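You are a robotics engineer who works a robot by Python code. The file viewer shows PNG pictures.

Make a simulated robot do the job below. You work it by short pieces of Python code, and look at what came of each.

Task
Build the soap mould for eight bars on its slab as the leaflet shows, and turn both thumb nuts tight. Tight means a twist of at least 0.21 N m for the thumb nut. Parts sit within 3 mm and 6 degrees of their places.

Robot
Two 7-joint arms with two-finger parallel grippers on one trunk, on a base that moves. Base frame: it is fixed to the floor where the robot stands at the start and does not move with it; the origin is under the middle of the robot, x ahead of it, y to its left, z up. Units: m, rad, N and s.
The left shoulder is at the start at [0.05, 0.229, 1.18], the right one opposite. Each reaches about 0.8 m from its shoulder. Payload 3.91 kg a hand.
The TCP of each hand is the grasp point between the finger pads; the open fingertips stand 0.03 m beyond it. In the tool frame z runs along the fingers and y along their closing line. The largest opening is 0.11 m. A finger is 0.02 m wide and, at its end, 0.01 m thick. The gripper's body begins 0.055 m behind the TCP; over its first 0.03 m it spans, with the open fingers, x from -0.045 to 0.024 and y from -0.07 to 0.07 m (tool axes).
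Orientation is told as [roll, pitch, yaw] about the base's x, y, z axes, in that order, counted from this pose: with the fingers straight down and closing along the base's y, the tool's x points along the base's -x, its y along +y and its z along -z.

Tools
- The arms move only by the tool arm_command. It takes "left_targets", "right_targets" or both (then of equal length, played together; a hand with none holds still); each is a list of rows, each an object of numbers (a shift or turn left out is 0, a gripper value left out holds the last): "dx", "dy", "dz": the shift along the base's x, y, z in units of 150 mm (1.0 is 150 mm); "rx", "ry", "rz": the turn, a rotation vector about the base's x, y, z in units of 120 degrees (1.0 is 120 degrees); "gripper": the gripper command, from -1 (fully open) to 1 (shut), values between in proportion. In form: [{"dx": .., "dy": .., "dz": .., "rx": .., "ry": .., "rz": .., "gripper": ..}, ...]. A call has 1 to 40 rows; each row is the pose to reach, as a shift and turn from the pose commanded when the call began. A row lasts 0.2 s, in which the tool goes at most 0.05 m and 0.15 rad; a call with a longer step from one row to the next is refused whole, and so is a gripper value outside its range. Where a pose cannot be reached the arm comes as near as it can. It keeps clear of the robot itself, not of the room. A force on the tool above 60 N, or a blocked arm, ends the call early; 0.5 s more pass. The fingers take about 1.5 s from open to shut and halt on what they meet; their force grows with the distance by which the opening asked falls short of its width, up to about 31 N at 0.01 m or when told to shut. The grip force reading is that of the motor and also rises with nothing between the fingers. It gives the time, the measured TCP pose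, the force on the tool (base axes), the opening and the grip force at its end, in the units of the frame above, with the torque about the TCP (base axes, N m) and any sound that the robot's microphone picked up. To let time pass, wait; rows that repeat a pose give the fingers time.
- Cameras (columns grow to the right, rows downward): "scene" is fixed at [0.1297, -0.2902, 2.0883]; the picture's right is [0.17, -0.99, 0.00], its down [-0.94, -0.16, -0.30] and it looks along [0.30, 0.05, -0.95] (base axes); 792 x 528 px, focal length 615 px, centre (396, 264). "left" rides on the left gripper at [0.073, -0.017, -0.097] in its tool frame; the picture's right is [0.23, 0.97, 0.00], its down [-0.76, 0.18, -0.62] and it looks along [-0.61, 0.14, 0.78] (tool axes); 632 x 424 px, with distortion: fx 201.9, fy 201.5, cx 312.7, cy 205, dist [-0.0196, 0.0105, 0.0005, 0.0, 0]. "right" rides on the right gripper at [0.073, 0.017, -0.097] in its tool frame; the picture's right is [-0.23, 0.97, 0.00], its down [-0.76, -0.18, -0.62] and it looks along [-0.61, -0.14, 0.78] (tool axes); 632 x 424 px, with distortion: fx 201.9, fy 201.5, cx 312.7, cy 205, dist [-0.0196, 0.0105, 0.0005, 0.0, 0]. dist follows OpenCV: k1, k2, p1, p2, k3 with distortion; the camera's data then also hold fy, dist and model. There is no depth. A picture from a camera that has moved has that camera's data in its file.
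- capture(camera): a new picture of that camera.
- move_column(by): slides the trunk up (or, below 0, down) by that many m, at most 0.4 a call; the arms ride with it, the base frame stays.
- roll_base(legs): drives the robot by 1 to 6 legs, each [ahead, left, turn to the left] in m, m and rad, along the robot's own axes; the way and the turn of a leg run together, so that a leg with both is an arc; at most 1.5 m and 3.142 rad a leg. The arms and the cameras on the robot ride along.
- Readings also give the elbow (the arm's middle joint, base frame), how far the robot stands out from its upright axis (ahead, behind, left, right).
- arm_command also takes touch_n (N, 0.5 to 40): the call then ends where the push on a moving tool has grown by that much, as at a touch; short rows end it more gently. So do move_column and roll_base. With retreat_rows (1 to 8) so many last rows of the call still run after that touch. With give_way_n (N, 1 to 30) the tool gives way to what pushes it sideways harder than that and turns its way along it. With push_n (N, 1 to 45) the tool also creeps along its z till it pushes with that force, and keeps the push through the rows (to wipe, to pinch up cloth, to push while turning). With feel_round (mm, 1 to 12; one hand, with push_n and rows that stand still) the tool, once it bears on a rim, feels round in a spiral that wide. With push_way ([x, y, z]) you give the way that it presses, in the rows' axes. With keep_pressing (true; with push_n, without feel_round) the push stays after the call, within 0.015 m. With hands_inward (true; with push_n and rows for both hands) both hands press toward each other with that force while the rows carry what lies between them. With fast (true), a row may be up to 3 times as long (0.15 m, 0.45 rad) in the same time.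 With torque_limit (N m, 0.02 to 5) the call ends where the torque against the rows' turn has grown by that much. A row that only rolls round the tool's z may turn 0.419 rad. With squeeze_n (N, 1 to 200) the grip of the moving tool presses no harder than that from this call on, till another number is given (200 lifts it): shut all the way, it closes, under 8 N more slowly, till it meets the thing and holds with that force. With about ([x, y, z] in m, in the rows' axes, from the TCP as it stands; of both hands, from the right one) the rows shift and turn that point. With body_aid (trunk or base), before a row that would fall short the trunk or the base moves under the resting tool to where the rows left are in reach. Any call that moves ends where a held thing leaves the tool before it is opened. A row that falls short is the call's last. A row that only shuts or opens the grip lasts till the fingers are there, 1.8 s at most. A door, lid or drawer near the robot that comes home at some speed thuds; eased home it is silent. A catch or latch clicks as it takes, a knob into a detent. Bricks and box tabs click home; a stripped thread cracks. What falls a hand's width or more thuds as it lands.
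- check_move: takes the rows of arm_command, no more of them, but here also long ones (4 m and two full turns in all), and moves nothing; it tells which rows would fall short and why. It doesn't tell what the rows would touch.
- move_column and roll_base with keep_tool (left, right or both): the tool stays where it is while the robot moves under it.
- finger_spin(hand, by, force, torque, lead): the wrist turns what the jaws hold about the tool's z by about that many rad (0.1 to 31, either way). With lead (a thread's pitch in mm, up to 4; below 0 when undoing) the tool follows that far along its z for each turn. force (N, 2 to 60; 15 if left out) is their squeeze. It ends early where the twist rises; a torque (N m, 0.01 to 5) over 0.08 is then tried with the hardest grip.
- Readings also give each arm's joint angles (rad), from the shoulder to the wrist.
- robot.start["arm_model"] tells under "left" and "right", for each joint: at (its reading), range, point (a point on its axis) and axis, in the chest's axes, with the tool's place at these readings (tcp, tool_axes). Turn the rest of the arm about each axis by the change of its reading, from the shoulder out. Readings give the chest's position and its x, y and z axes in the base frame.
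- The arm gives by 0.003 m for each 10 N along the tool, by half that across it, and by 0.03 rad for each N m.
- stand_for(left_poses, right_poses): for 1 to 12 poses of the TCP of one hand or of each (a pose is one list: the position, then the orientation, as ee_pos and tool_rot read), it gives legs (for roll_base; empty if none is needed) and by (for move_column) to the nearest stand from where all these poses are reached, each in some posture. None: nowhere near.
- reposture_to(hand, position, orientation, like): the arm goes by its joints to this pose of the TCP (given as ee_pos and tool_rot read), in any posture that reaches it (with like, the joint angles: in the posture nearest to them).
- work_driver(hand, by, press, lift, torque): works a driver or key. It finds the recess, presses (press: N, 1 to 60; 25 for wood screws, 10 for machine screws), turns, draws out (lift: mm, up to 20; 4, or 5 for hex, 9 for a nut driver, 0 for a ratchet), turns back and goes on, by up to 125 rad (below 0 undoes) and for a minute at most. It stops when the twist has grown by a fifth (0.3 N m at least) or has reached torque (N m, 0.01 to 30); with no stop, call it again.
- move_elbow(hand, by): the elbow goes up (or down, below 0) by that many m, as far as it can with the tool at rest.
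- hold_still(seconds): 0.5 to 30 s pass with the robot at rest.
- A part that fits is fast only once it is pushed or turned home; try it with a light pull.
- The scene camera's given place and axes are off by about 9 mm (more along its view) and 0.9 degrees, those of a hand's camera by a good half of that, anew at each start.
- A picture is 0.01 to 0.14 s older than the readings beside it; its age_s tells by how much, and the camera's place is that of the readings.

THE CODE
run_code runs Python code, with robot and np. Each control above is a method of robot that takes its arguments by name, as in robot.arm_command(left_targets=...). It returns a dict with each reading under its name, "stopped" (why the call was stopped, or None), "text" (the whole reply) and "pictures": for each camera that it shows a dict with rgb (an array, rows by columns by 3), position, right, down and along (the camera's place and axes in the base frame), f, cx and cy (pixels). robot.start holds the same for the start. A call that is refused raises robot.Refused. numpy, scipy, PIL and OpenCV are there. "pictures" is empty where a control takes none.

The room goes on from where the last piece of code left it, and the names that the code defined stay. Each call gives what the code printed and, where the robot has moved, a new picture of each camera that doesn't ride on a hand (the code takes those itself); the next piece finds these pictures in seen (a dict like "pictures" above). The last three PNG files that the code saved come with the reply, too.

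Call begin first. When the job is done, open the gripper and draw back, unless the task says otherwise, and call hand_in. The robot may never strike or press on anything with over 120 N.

Request:
begin()

```text
The code runs in /workdir/runs/start0.
clock: 0.0
left_ee_pos: [0.415, -0.0458, 1.0854]
left_tool_rot: [-0.001, 0.0, 0.003]
left_wrist_force: [-0.3, 0.7, -0.3]
left_torque: [-0.03, 0.01, -0.01]
left_width: 0.1099
left_gripper_force: 0.1
left_joint angles: [1.698, 0.113, -1.419, 1.539, 1.693, -1.74, 1.445]
left_elbow: [0.3569, 0.2467, 1.2231]
right_ee_pos: [0.2548, -0.3294, 1.2147]
right_tool_rot: [0.001, 0.0, 0.001]
right_wrist_force: [-0.1, 0.0, 0.6]
right_torque: [-0.01, -0.02, -0.03]
right_width: 0.1098
right_gripper_force: 0.0
right_joint angles: [0.335, 2.072, 0.288, 2.169, -0.798, 1.772, -2.473]
right_elbow: [0.0196, -0.4973, 1.3286]
trunk travel left (down, up): [-0.4, 0.103]
robot x, y, heading: [-0.0009, 0.0002, -0.002]
stands out: [0.459, 0.295, 0.3, 0.573]
chest position: [0.0006, 0.0012, 1.1797]
chest axes: [[1.0, 0.0, 0.0], [0.0, 1.0, 0.0], [0.0, 0.0, 1.0]]
at 0 s; pictures: scene
```

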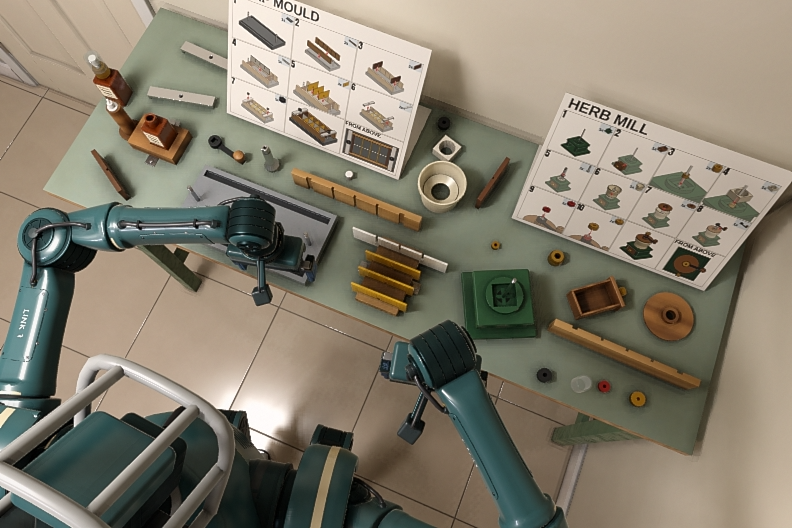

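```python
from PIL import Image
import cv2, json
print(robot.start.keys())
print({k:v for k,v in robot.start.items() if k not in ('pictures','text')})
p=robot.start['pictures']['scene']
print({k:v for k,v in p.items() if k!='rgb'})
def save(rgb,name,crop=None,s=1):
    im=Image.fromarray(rgb)
    if crop: im=im.crop(crop)
    if s!=1: im=im.resize((int(im.width*s),int(im.height*s)),Image.LANCZOS)
    im.save(name)
save(p['rgb'],'a.png',(210,0,450,190),5)
l=robot.capture('left'); r=robot.capture('right')
print(l['text'])
print({k:v for k,v in l['pictures']['left'].items() if k!='rgb'})
save(l['pictures']['left']['rgb'],'l.png',s=2)
save(r['pictures']['right']['rgb'],'r.png',s=2)
```

```text
dict_keys(['stopped', 'text', 'clock', 'left_ee_pos', 'left_tool_rot', 'left_wrist_force', 'left_torque', 'left_width', 'left_gripper_force', 'left_joint angles', 'left_elbow', 'right_ee_pos', 'right_tool_rot', 'right_wrist_force', 'right_torque', 'right_width', 'right_gripper_force', 'right_joint angles', 'right_elbow', 'trunk travel left (down, up)', 'robot x, y, heading', 'stands out', 'chest position', 'chest axes', 'pictures', 'arm_model'])
{'stopped': None, 'clock': 0.0, 'left_ee_pos': [0.415, -0.0458, 1.0854], 'left_tool_rot': [-0.001, 0.0, 0.003], 'left_wrist_force': [-0.3, 0.7, -0.3], 'left_torque': [-0.03, 0.01, -0.01], 'left_width': 0.1099, 'left_gripper_force': 0.1, 'left_joint angles': [1.698, 0.113, -1.419, 1.539, 1.693, -1.74, 1.445], 'left_elbow': [0.3569, 0.2467, 1.2231], 'right_ee_pos': [0.2548, -0.3294, 1.2147], 'right_tool_rot': [0.001, 0.0, 0.001], 'right_wrist_force': [-0.1, 0.0, 0.6], 'right_torque': [-0.01, -0.02, -0.03], 'right_width': 0.1098, 'right_gripper_force': 0.0, 'right_joint angles': [0.335, 2.072, 0.288, 2.169, -0.798, 1.772, -2.473], 'right_elbow':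 [0.0196, -0.4973, 1.3286], 'trunk travel left (down, up)': [-0.4, 0.103], 'robot x, y, heading': [-0.0009, 0.0002, -0.002], 'stands out': [0.459, 0.295, 0.3, 0.573], 'chest position': [0.0006, 0.0012, 1.1797], 'chest axes': [[1.0, 0.0, 0.0], [0.0, 1.0, 0.0], [0.0, 0.0, 1.0]], 'arm_model': {'left': {'at': [1.69768, 0.1138, -1.41878, 1.53868, 1.69332, -1.73992, 1.44601], 'range': [[-1.15192, 2.96706], [-0.40143, 2.56563], [-2.56563, 2.56563], [0.03491, 2.51327], [-2.86234, 2.86234], [-2.00713, 2.00713], [-3.00197, 3.00197]], 'point': [[0.05, 0.1646, 0.0], [0.05, 0.229, 0.0], [0.1417, 0.2396, 0.0117], [0.3574, 0.2446, 0.0423], [0.3889, 0.1536, 0.0608], [0.4141, -0.0459, 0.0952], [0.4141, -0.0459, 0.0402]], 'axis': [[0.0, -1.0, 0.0], [-0.1265, 0.0, 0.992], [-0.9856, -0.1136, -0.1257], [0.1421, -0.1505, -0.9783], [-0.1237, 0.9779, -0.1684], [-0.9921, -0.1255, 0.0001], [0.0001, 0.0001, 1.0]], 'slides': [False, False, False, False, False, False, False], 'tcp': [0.4141, -0.0459, -0.0948], 'tool_axes': [[-1.0, -0.001, 0.0001], [-0.001, 1.0, -0.0001], [-0.0001, -0.0001, -1.0]]}, 'right': {'at': [0.33458, 2.07153, 0.2885, 2.16875, -0.79709, 1.77186, -2.47383], 'range': [[-1.15192, 2.96706], [-0.40143, 2.56563], [-2.56563, 2.56563], [0.03491, 2.51327], [-2.86234, 2.86234], [-2.00713, 2.00713], [-3.00197, 3.00197]], 'point': [[0.05, -0.1646, 0.0], [0.05, -0.229, 0.0], [0.0353, -0.3106, 0.0422], [0.0176, -0.4982, 0.1516], [0.0981, -0.4529, 0.1845], [0.2551, -0.3292, 0.2252], [0.2551, -0.3292, 0.1702]], 'axis': [[0.0, -1.0, 0.0], [-0.9446, 0.0, -0.3283], [-0.1576, -0.8772, 0.4534], [-0.5449, 0.4602, 0.7009], [0.7694, 0.6067, 0.1998], [-0.6192, 0.7852, 0.0], [0.0001, 0.0001, -1.0]], 'slides': [False, False, False, False, False, False, False], 'tcp': [0.2551, -0.3291, 0.0352], 'tool_axes':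 [[-1.0, 0.0, -0.0001], [0.0, 1.0, 0.0001], [0.0001, 0.0001, -1.0]]}}}
{'position': array([ 0.1297, -0.2902,  2.0883]), 'right': array([ 0.1656, -0.9862,  0.    ]), 'down': array([-0.9402, -0.1579, -0.3017]), 'along': array([ 0.2976,  0.05  , -0.9534]), 'f': 614.7, 'cx': 396.0, 'cy': 264.0, 'age_s': 0.02}
Traceback (most recent call last):
  File "code1", line 14, in <module>
    l=robot.capture('left'); r=robot.capture('right')
TypeError: Robot.__getattr__.<locals>.call() takes 0 positional arguments but 1 was given
at 0 s; pictures: a.png
```

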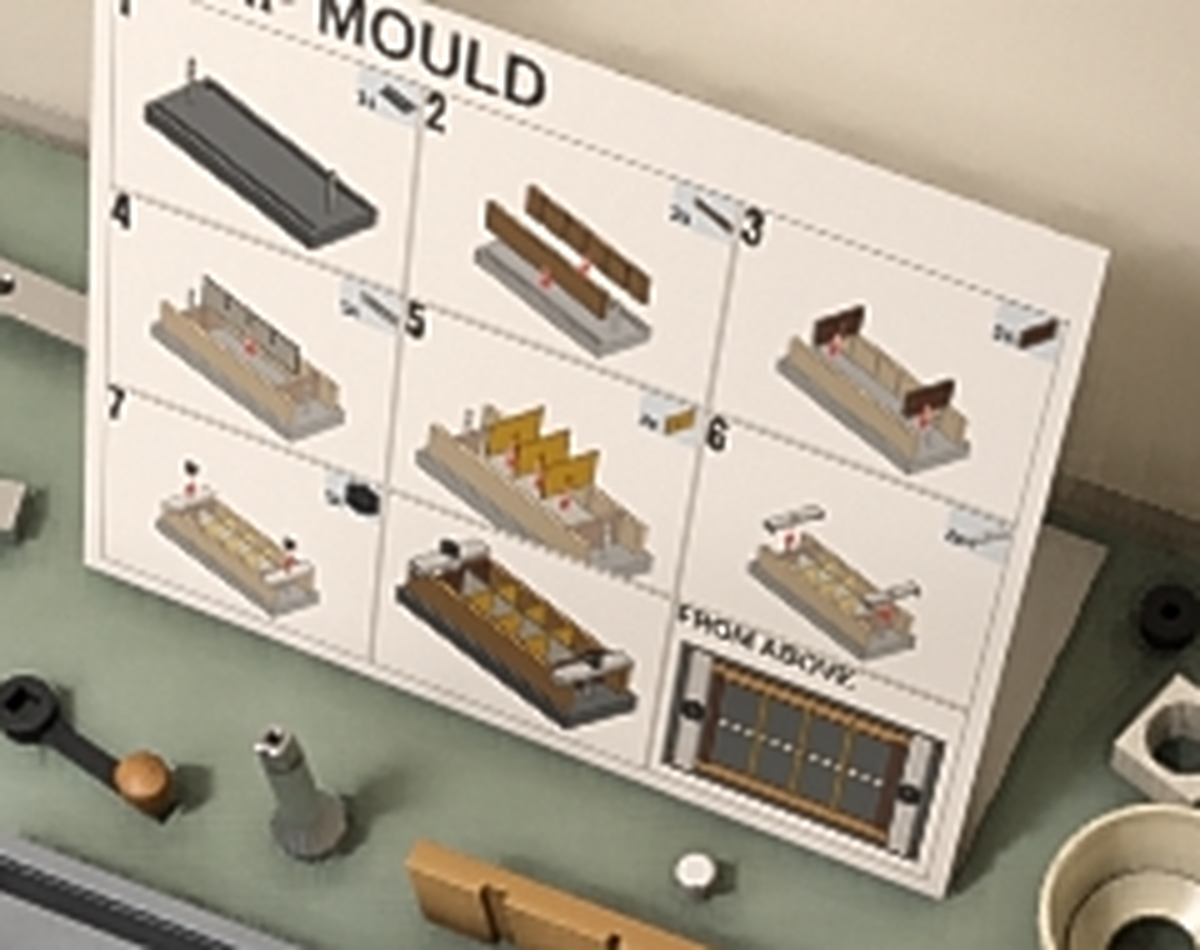

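```python
l=robot.capture(camera='left'); r=robot.capture(camera='right')
print(l['text'])
print({k:v for k,v in l['pictures']['left'].items() if k!='rgb'})
save(l['pictures']['left']['rgb'],'l.png',s=2)
save(r['pictures']['right']['rgb'],'r.png',s=2)
save(p['rgb'],'a.png',s=2)
```

```text
taken
{'position': array([ 0.3419, -0.0632,  1.1818]), 'right': array([-2.290e-01,  9.734e-01,  3.000e-04]), 'down': array([0.7607, 0.1787, 0.6241]), 'along': array([ 0.6075,  0.1431, -0.7813]), 'f': 201.9, 'cx': 312.7, 'cy': 205.0, 'fy': 201.5, 'dist': array([-0.0196,  0.0105,  0.0005,  0.    ,  0.    ]), 'model': 'radial', 'age_s': 0.046}
at 0 s; pictures: l.png, r.png, a.png
```

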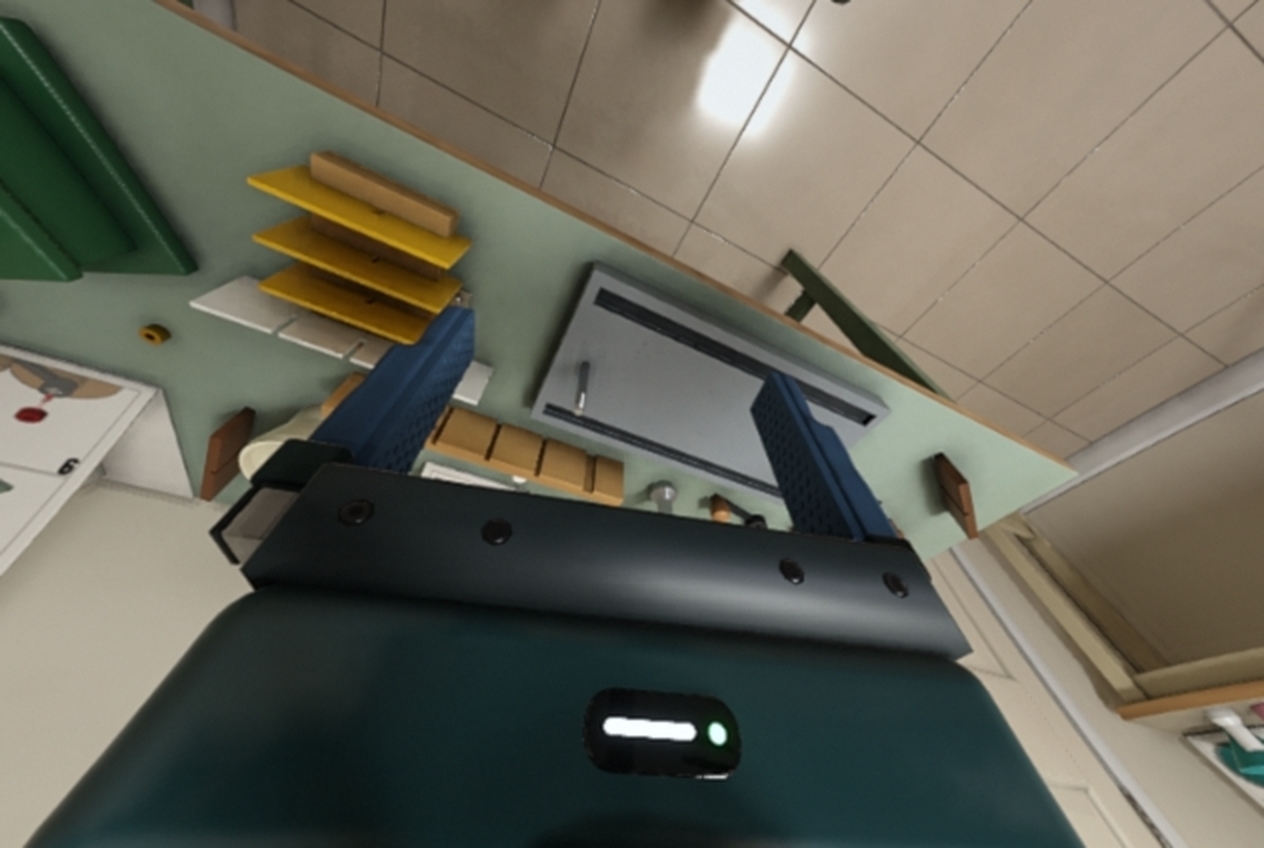

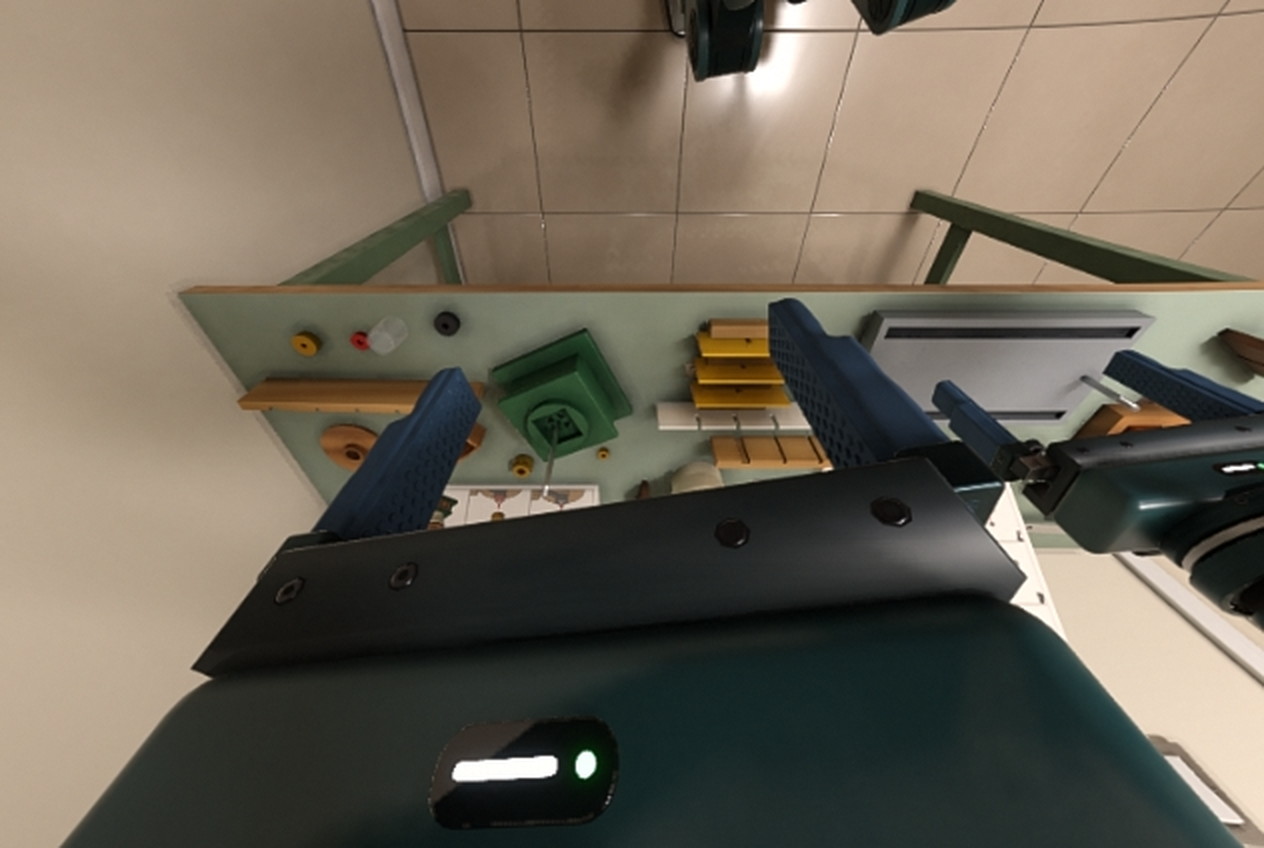

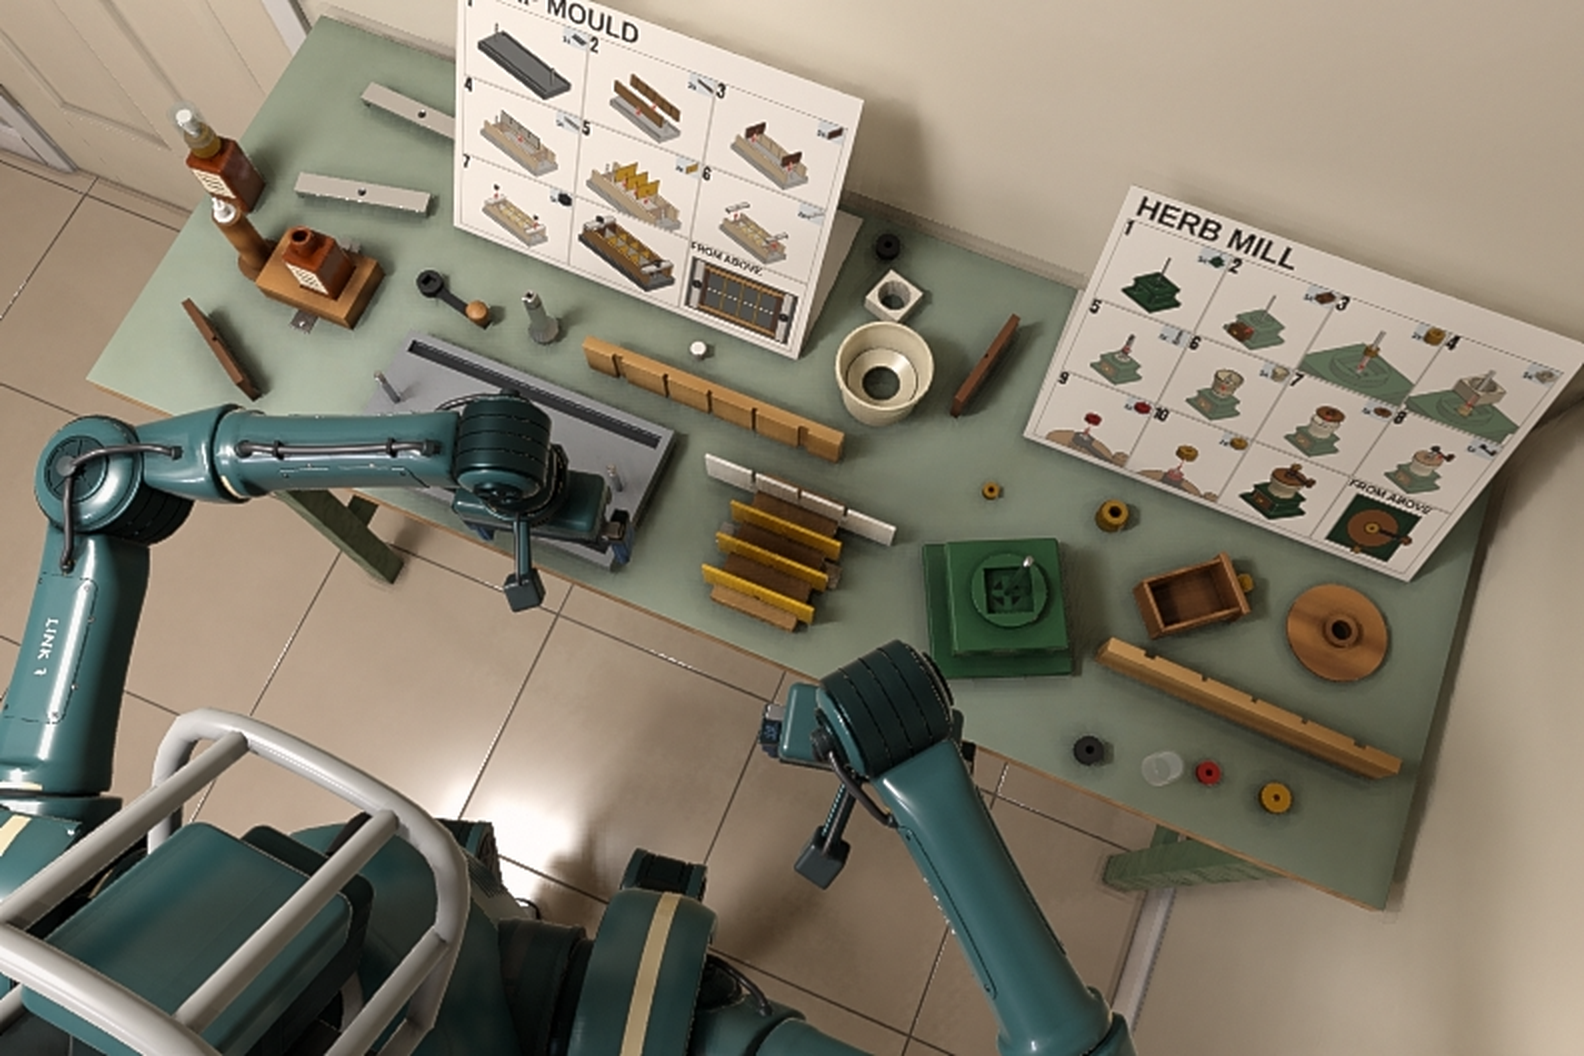

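```python
from scipy.spatial.transform import Rotation as Rot
np.set_printoptions(precision=4,suppress=True,linewidth=160)
def ray(c,u,v):
    if 'dist' in c:
        K=np.array([[c['f'],0,c['cx']],[0,c['fy'],c['cy']],[0,0,1]])
        x,y=cv2.undistortPoints(np.array([[[u,v]]],float),K,np.array(c['dist'],float))[0,0]
    else:
        x,y=(u-c['cx'])/c['f'],(v-c['cy'])/c['f']
    d=np.array(c['along'])+x*np.array(c['right'])+y*np.array(c['down'])
    return np.array(c['position']),d/np.linalg.norm(d)
def onz(c,u,v,z):
    o,d=ray(c,u,v); return o+d*(z-o[2])/d[2]
def proj(c,P):
    P=np.atleast_2d(P)-c['position']
    X=P@c['right'];Y=P@c['down'];Z=P@c['along']
    x=X/Z;y=Y/Z
    if 'dist' in c:
        k1,k2,p1,p2,k3=c['dist'];r2=x*x+y*y
        f=1+k1*r2+k2*r2*r2+k3*r2**3
        x,y=x*f+2*p1*x*y+p2*(r2+2*x*x),y*f+p1*(r2+2*y*y)+2*p2*x*y
    return np.stack([x*c['f']+c['cx'],y*c.get('fy',c['f'])+c['cy']],1)
def tri(obs):
    A=np.zeros((3,3));b=np.zeros(3);rs=[]
    for c,u,v in obs:
        o,d=ray(c,u,v);M=np.eye(3)-np.outer(d,d);A+=M;b+=M@o;rs.append((o,M))
    P=np.linalg.solve(A,b)
    return P,np.array([np.linalg.norm(M@(P-o)) for o,M in rs])
S0=p;L0=l['pictures']['left'];R0=r['pictures']['right']
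print('table corner right', tri([(S0,692,453),(R0,90,146)]))
print('table corner left', tri([(S0,43,190),(L0,537,236)]))
print('nut', tri([(S0,544,375),(R0,223.5,161.5)]))
print('yellow', tri([(S0,495,245),(R0,301.5,227),(L0,76,167.5)]))
print('stud', tri([(S0,305,234),(L0,289.5,205)]))
print('slab corner', tri([(S0,306,283),(L0,297,131),(R0,438,155.5)]))
```

```text
table corner right (array([ 0.236 , -0.8389,  0.8755]), array([0.004, 0.004]))
table corner left (array([0.5703, 0.5768, 0.8344]), array([0.009, 0.009]))
nut (array([ 0.3253, -0.5396,  0.9208]), array([0.0016, 0.0016]))
yellow (array([ 0.5934, -0.4309,  0.8701]), array([0.0096, 0.0126, 0.0073]))
stud (array([ 0.5038, -0.053 ,  0.984 ]), array([0.0025, 0.0025]))
slab corner (array([ 0.4472, -0.0591,  0.8629]), array([0.012 , 0.005 , 0.0074]))
at 0 s; pictures: none, as the robot has not moved
```

```python
RD=np.diag([-1.,1.,-1.])
def rpy2R(rpy): return Rot.from_euler('xyz',rpy).as_matrix()@RD
def R2rpy(R): return Rot.from_matrix(R@RD).as_euler('xyz')
def Rz(a): return Rot.from_euler('z',a).as_matrix()
ST={'r':robot.start}
def upd(r):
    if 'left_ee_pos' in r: ST['r']=r
    return r
def pose(h):
    r=ST['r']; return np.array(r[h+'_ee_pos']),rpy2R(r[h+'_tool_rot'])
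def brief(h,r=None):
    r=r or ST['r']
    print(h,'t',r.get('clock'),'pos',r[h+'_ee_pos'],'rot',r[h+'_tool_rot'],'F',r[h+'_wrist_force'],'T',r[h+'_torque'],'w',r[h+'_width'],'gf',r[h+'_gripper_force'],'stop',r['stopped'])
def mkrows(dp,rv,step=0.03,astep=0.12,grip=None,nmin=1,ease=True):
    n=max(nmin,int(np.ceil(np.linalg.norm(dp)/step-1e-9)),int(np.ceil(np.linalg.norm(rv)/astep-1e-9)))
    ts=np.arange(1,n+1)/n
    if ease and 3<=n<=37:
        w=np.array([0.5]+[1]*(n-1)+[0.6,0.3]);ts=np.cumsum(w)/w.sum()
    rows=[]
    for t in ts:
        a=np.array(dp)*t/0.15;b=np.array(rv)*t/np.radians(120)
        row=dict(dx=float(a[0]),dy=float(a[1]),dz=float(a[2]),rx=float(b[0]),ry=float(b[1]),rz=float(b[2]))
        if grip is not None: row['gripper']=float(grip)
        rows.append(row)
    return rows
def rel(h,dp=(0,0,0),rv=(0,0,0),step=0.03,astep=0.12,grip=None,nmin=1,hold=0,ease=True,quiet=False,**kw):
    rows=mkrows(np.array(dp,float),np.array(rv,float),step,astep,grip,nmin,ease)
    rows+= [dict(rows[-1])]*hold
    assert len(rows)<=40,len(rows)
    r=upd(robot.arm_command(**{h+'_targets':rows},**kw))
    if not quiet or r['stopped']: brief(h)
    return r
def delta(h,P=None,R=None):
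    p0,R0_=pose(h)
    dp=np.zeros(3) if P is None else np.array(P,float)-p0
    rv=np.zeros(3) if R is None else Rot.from_matrix(R@R0_.T).as_rotvec()
    return dp,rv
def chk(h,P=None,R=None):
    dp,rv=delta(h,P,R)
    r=robot.check_move(**{h+'_targets':mkrows(dp,rv,0.04,0.14,ease=False)[:40]})
    print(r['text']);return r
def go(h,P=None,R=None,fix=False,**kw):
    dp,rv=delta(h,P,R)
    r=rel(h,dp,rv,**kw)
    if fix and not r['stopped']:
        dp,rv=delta(h,P,R)
        if np.linalg.norm(dp)>0.0004 or np.linalg.norm(rv)>0.003:
            assert np.linalg.norm(dp)<0.01, dp
            r=rel(h,dp,rv,hold=1,quiet=kw.get('quiet',False))
    return r
SH=[]
def shot(h,name=None,s=2,crop=None):
    c=robot.capture(camera=h)['pictures'][h]
    if h!='scene':
        c['hand']=h;c['tcp'],c['R']=pose(h);c['width']=ST['r'][h+'_width']
    SH.append(c);c['id']=len(SH)-1
    if name: save(c['rgb'],name,crop,s)
    return c
YAW=-0.233
EU=Rz(YAW)[:,0];EV=Rz(YAW)[:,1]
def D(yaw=0,pitch=0,roll=0): return rpy2R([roll,pitch,yaw+YAW])
for nm,(u,v) in dict(barA=(181,96),barB=(211,57),endL=(110,172),endR=(493,182),wallA=(355,194),wallB=(625,352),nut1=(544,375),nut2=(444,123),longdiv=(400,250),y1=(379,295),studL=(190,188),studR=(305,234),leafL=(227,113),leafR=(400,180),bottle=(93,58)).items():
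    print(nm,onz(S0,u,v,0.89))
chk('left',[0.52,0.05,1.12],D())
```

```text
barA [0.813  0.3126 0.89  ]
barB [0.9236 0.2725 0.89  ]
endL [0.6063 0.4123 0.89  ]
endR [ 0.7191 -0.4012  0.89  ]
wallA [ 0.6429 -0.1158  0.89  ]
wallB [ 0.3999 -0.699   0.89  ]
nut1 [ 0.3291 -0.547   0.89  ]
nut2 [ 0.8428 -0.2777  0.89  ]
longdiv [ 0.5349 -0.2305  0.89  ]
y1 [ 0.4335 -0.2045  0.89  ]
studL [0.5984 0.233  0.89  ]
studR [ 0.5369 -0.0302  0.89  ]
leafL [0.788  0.2003 0.89  ]
leafR [ 0.6908 -0.2046  0.89  ]
bottle [0.8763 0.538  0.89  ]
every row is in reach
at 0 s; pictures: scene
```

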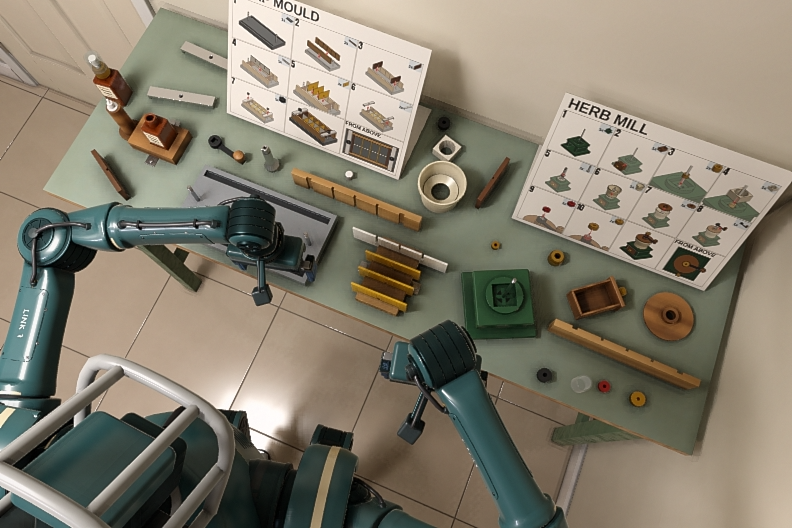

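```python
go('left',[0.53,0.09,1.08],D())
c1=shot('left','l1.png')
go('left',[0.55,0.04,1.10],D(pitch=-0.7))
c2=shot('left','l2.png')
```

```text
left t 2.1 pos [0.529, 0.0896, 1.0799] rot [0.001, 0.003, -0.233] F [0.0, -0.4, 0.6] T [0.04, 0.02, -0.02] w 0.1099 gf 0.0 stop None
left t 4.2 pos [0.5511, 0.0411, 1.0995] rot [0.004, -0.698, -0.236] F [0.8, -0.3, 0.3] T [0.0, 0.01, 0.01] w 0.1099 gf 0.1 stop None
at 4 s; pictures: scene, l1.png, l2.png
```

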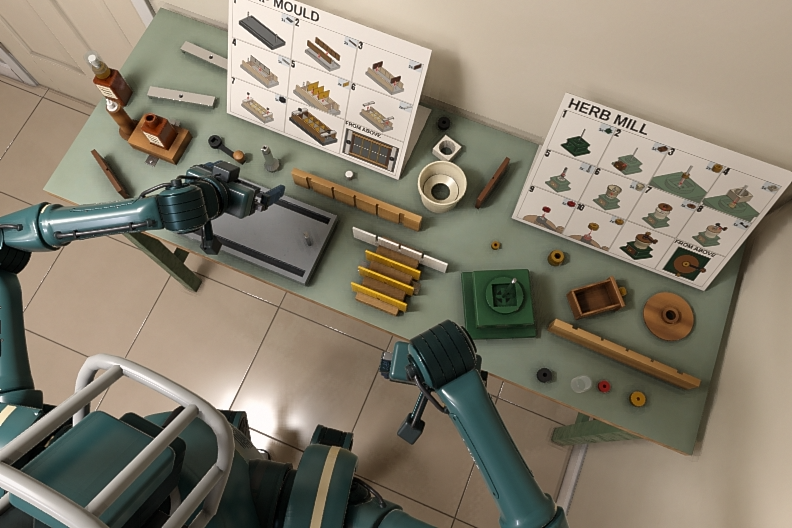

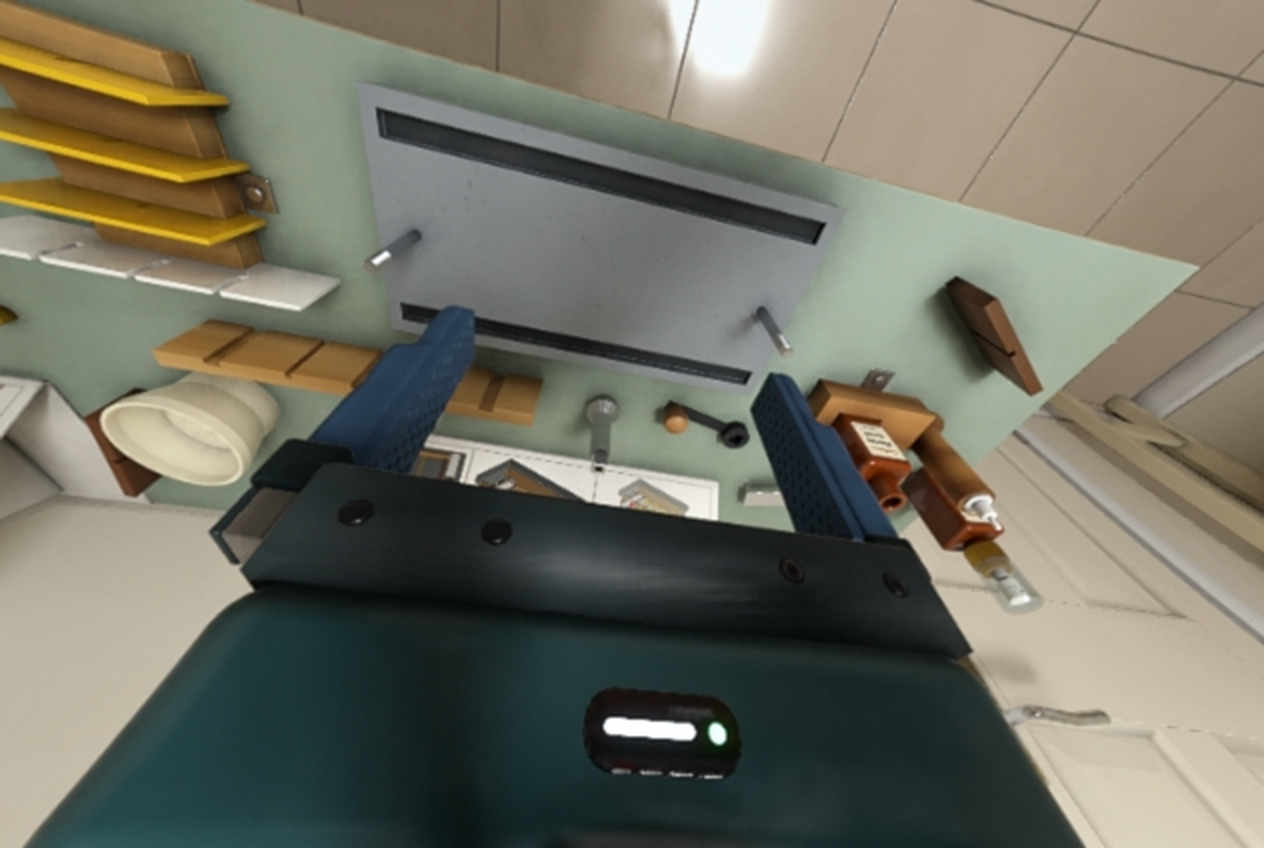

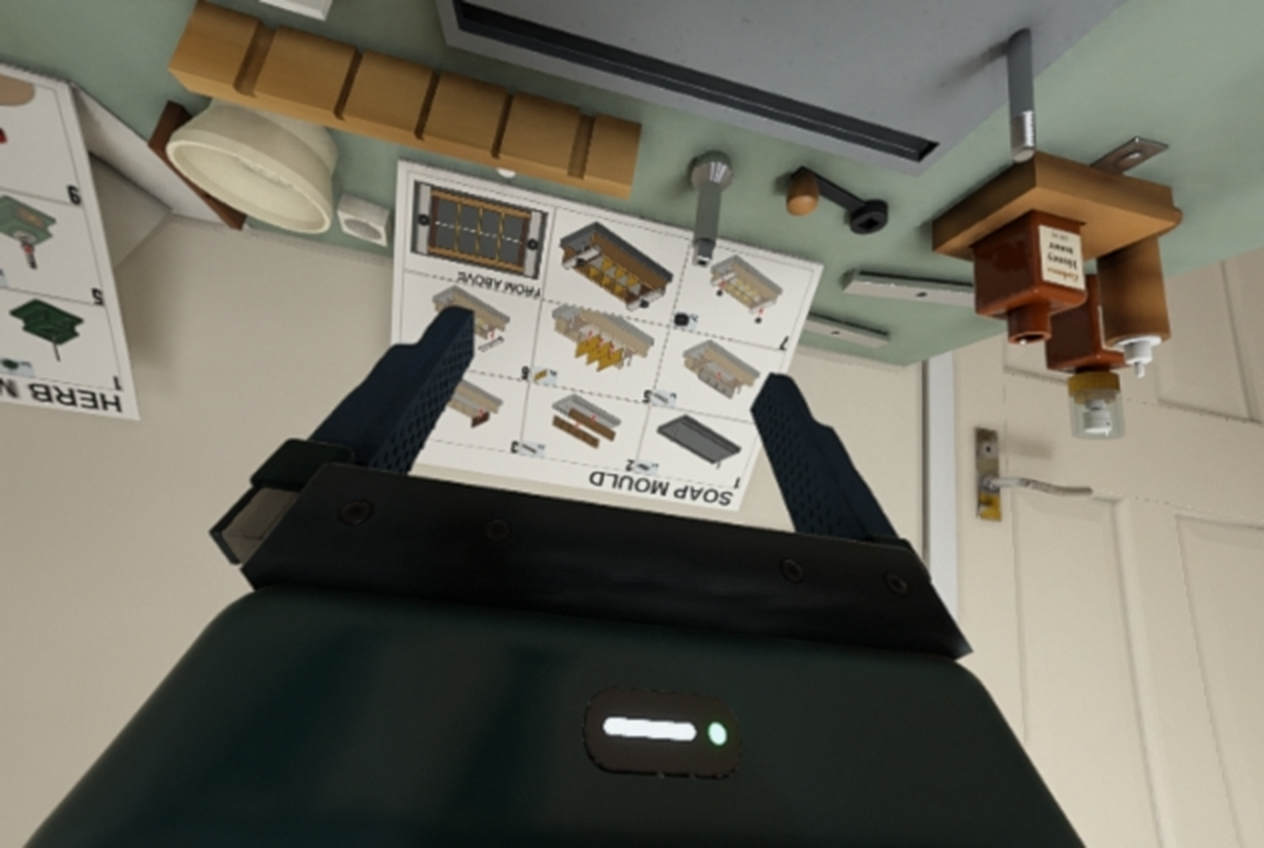

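```python
print('BR',tri([(S0,400,180),(c2,200,80)]))
print('BL',tri([(S0,227,113),(c2,411,132),(c1,359,240.5)]))
print('studL top',tri([(S0,189.5,187),(c2,511.5,77),(c1,393,175)]))
print('studL base',tri([(c2,509.5,18),(c1,380.5,156.5)]))
print('burr top',tri([(S0,265,148),(c2,351.5,130),(c1,299.5,234)]))
print('slab far right',tri([(S0,338,215),(c2,222.5,22.5),(c1,196.5,164.5)]))
print('slab far left',tri([(S0,207,164.5),(c2,462,86),(c1,377,197)]))
print('bottle top',tri([(S0,92,57),(c2,549,215),(c1,511,301)]))
print('herb TL',tri([(S0,565.5,92.5),(c2,70,209)]))
print('herb BL',tri([(S0,512,218),(c2,35.5,41)]))
```

```text
BR (array([ 0.704 , -0.2009,  0.8722]), array([0.0049, 0.0049]))
BL (array([0.7921, 0.1933, 0.8802]), array([0.0102, 0.0069, 0.0034]))
studL top (array([0.5762, 0.1907, 0.9646]), array([0.0121, 0.007 , 0.0052]))
studL base (array([0.5896, 0.194 , 0.8869]), array([0.0005, 0.0005]))
burr top (array([0.6796, 0.0689, 0.9642]), array([0.0044, 0.0045, 0.0007]))
slab far right (array([ 0.592 , -0.0896,  0.9004]), array([0.0058, 0.003 , 0.0044]))
slab far left (array([0.655 , 0.1995, 0.9014]), array([0.0073, 0.0051, 0.0027]))
bottle top (array([0.816 , 0.454 , 1.0022]), array([0.0119, 0.0058, 0.0063]))
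herb TL (array([ 0.8088, -0.4872,  1.1185]), array([0.0034, 0.0034]))
herb BL (array([ 0.6617, -0.4523,  0.8645]), array([0.0068, 0.0068]))
at 4 s; pictures: none, as the robot has not moved
```

```python
def rect(c,O,ex,ey,w,h,res,name=None):
    # orthographic resample of plane O + a ex + b ey (a right, b down)
    a,b=np.meshgrid(np.arange(0,w,res),np.arange(0,h,res))
    P=np.array(O)+a[...,None]*np.array(ex)+b[...,None]*np.array(ey)
    uv=proj(c,P.reshape(-1,3)).reshape(a.shape+(2,)).astype(np.float32)
    im=cv2.remap(c['rgb'],uv[...,0],uv[...,1],cv2.INTER_CUBIC)
    if name: Image.fromarray(im).save(name)
    return im
go('left',[0.74,0.0,1.08],D(pitch=-0.7,yaw=-0.1))
c3=shot('left','l1.png')
lup=np.array([*(EU[:2]*np.sin(0.5)),np.cos(0.5)])
LO=np.array([0.797,0.21,0.86])+lup*0.33
rect(c3,LO,-EV,-lup,0.45,0.34,0.0003,'l2.png');
```

```text
left t 6.6 pos [0.7379, -0.0007, 1.0804] rot [-0.005, -0.708, -0.324] F [-0.5, 0.3, -0.6] T [-0.02, 0.01, -0.04] w 0.1099 gf 0.0 stop None
at 7 s; pictures: scene, l1.png, l2.png
```

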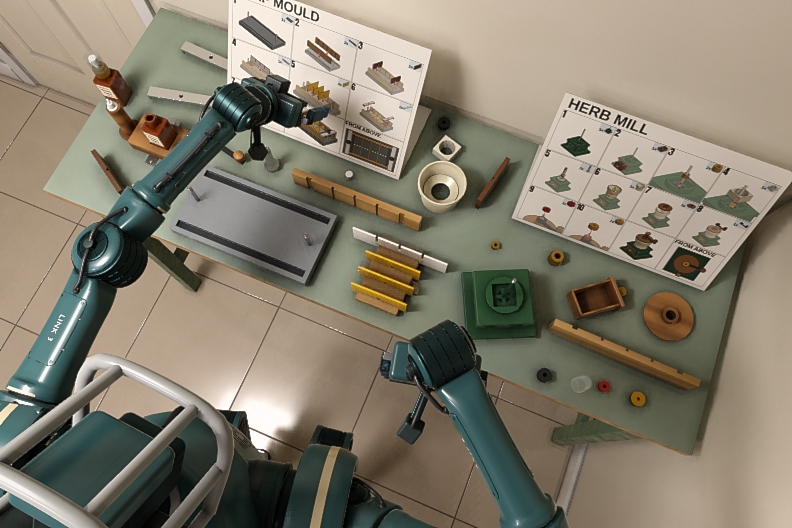

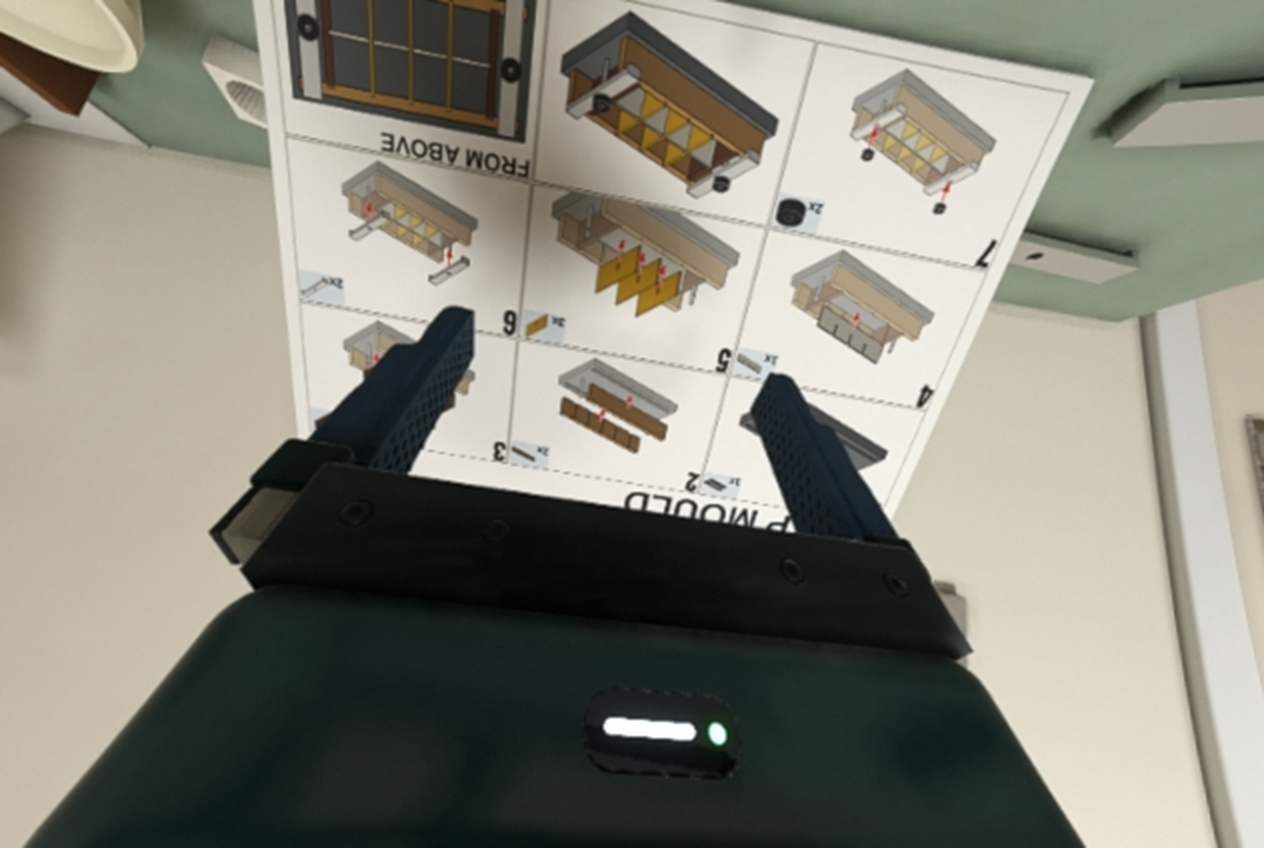

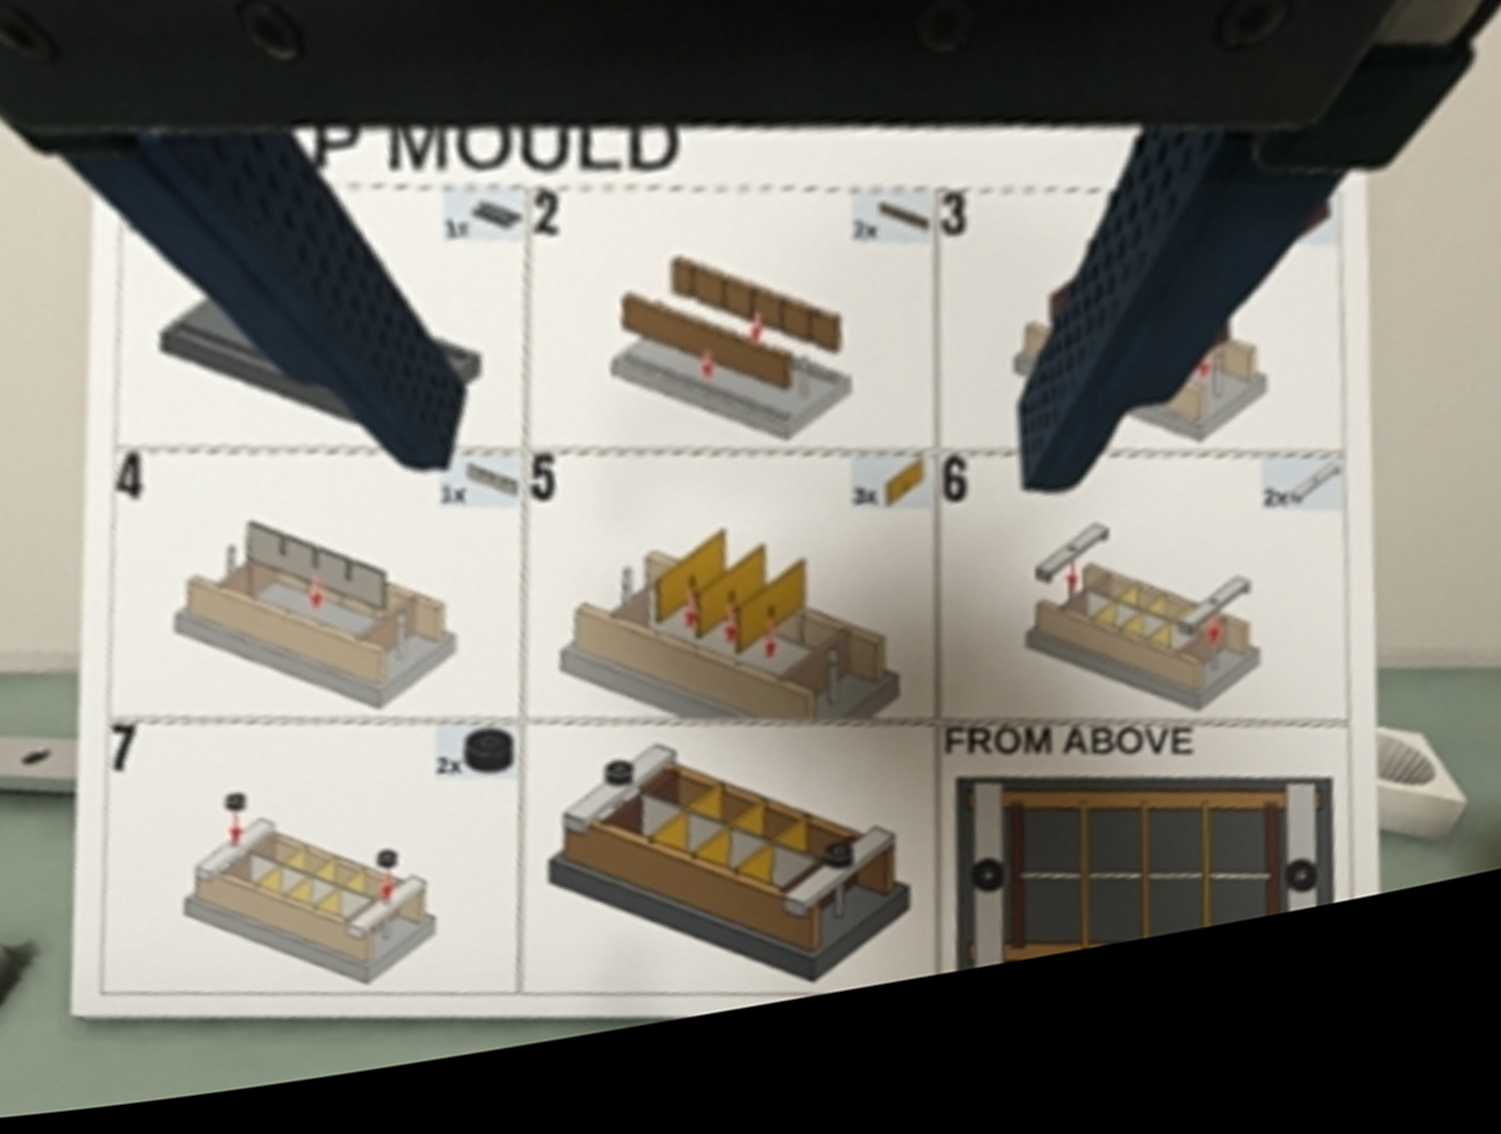

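```python
def TZ(a): return Rz(a)
CL=[c2,c3]
views=[([0.70,-0.06,1.13],D(pitch=-0.85,yaw=-0.1)@TZ(0.0)),
       ([0.68,0.0,1.10],D(pitch=-0.8,yaw=0.0)@TZ(0.8)),
       ([0.66,0.06,1.10],D(pitch=-0.8,yaw=-0.1)@TZ(1.4)),
       ([0.69,0.05,1.10],D(pitch=-0.7,yaw=-0.1)@TZ(-0.7)),
       ([0.68,0.0,1.10],D(pitch=-0.7,yaw=0.0)@TZ(-1.3)),
       ([0.70,0.12,1.10],D(pitch=-0.7,yaw=-0.5)@TZ(0.0)),
       ([0.70,0.03,1.06],D(pitch=-0.3,yaw=-0.2)@TZ(0.0))]
ims=[]
for P,R in views:
    rr=robot.check_move(left_targets=mkrows(*delta('left',P,R),0.04,0.14,ease=False))
    if 'every row' not in rr['text']:
        print('skip',rr['text']);continue
    go('left',P,R,hold=2)
    c=shot('left');CL.append(c)
    ims.append(rect(c,LO,-EV,-lup,0.45,0.34,0.0009))
rect(CL[2],LO,-EV,-lup,0.45,0.34,0.0003,'l2.png');
def tile(ims,n,name):
    h=max(i.shape[0] for i in ims);w=max(i.shape[1] for i in ims)
    out=np.zeros((h*((len(ims)+n-1)//n),w*n,3),np.uint8)
    for k,i in enumerate(ims): out[(k//n)*h:(k//n)*h+i.shape[0],(k%n)*w:(k%n)*w+i.shape[1]]=i
    Image.fromarray(out).save(name)
tile(ims,3,'t.png')
```

```text
left t 8.2 pos [0.7012, -0.0589, 1.1318] rot [0.004, -0.85, -0.34] F [0.4, -0.3, -1.5] T [0.02, -0.04, -0.01] w 0.1099 gf 0.1 stop None
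left t 10.6 pos [0.6814, -0.0012, 1.0975] rot [0.632, -0.52, -1.204] F [-0.4, 0.0, -0.3] T [0.0, 0.02, 0.0] w 0.1099 gf 0.1 stop None
left t 12.8 pos [0.6595, 0.0601, 1.1005] rot [0.791, -0.124, -1.79] F [-0.8, -0.4, 0.1] T [0.01, 0.01, -0.01] w 0.1099 gf 0.0 stop None
left t 17.4 pos [0.6896, 0.0507, 1.1] rot [-0.492, -0.514, 0.5] F [-1.0, -0.2, 0.6] T [-0.01, 0.01, 0.03] w 0.1099 gf 0.0 stop None
left t 19.6 pos [0.6793, -0.0008, 1.1] rot [-0.685, -0.171, 1.126] F [0.1, 0.0, 0.8] T [-0.03, 0.0, -0.01] w 0.1099 gf 0.0 stop None
left t 23.5 pos [0.7001, 0.1195, 1.0998] rot [-0.001, -0.703, -0.736] F [0.6, 0.3, -0.7] T [0.03, -0.01, -0.01] w 0.1099 gf 0.1 stop None
skip left hand would fall short: row 4 (row 4: the arm is stretched; short by 0.019 m and 0.087 rad; no clear posture reaches the last pose from here; it does with the base 0.1 m ahead and 0.0 to the left; it does with the tool turned by [0.175, -0.489, 0.105] rad about the base axes; with body_aid the robot looks for a place from which the rows are in reach)
at 24 s; pictures: scene, l2.png, t.png
```

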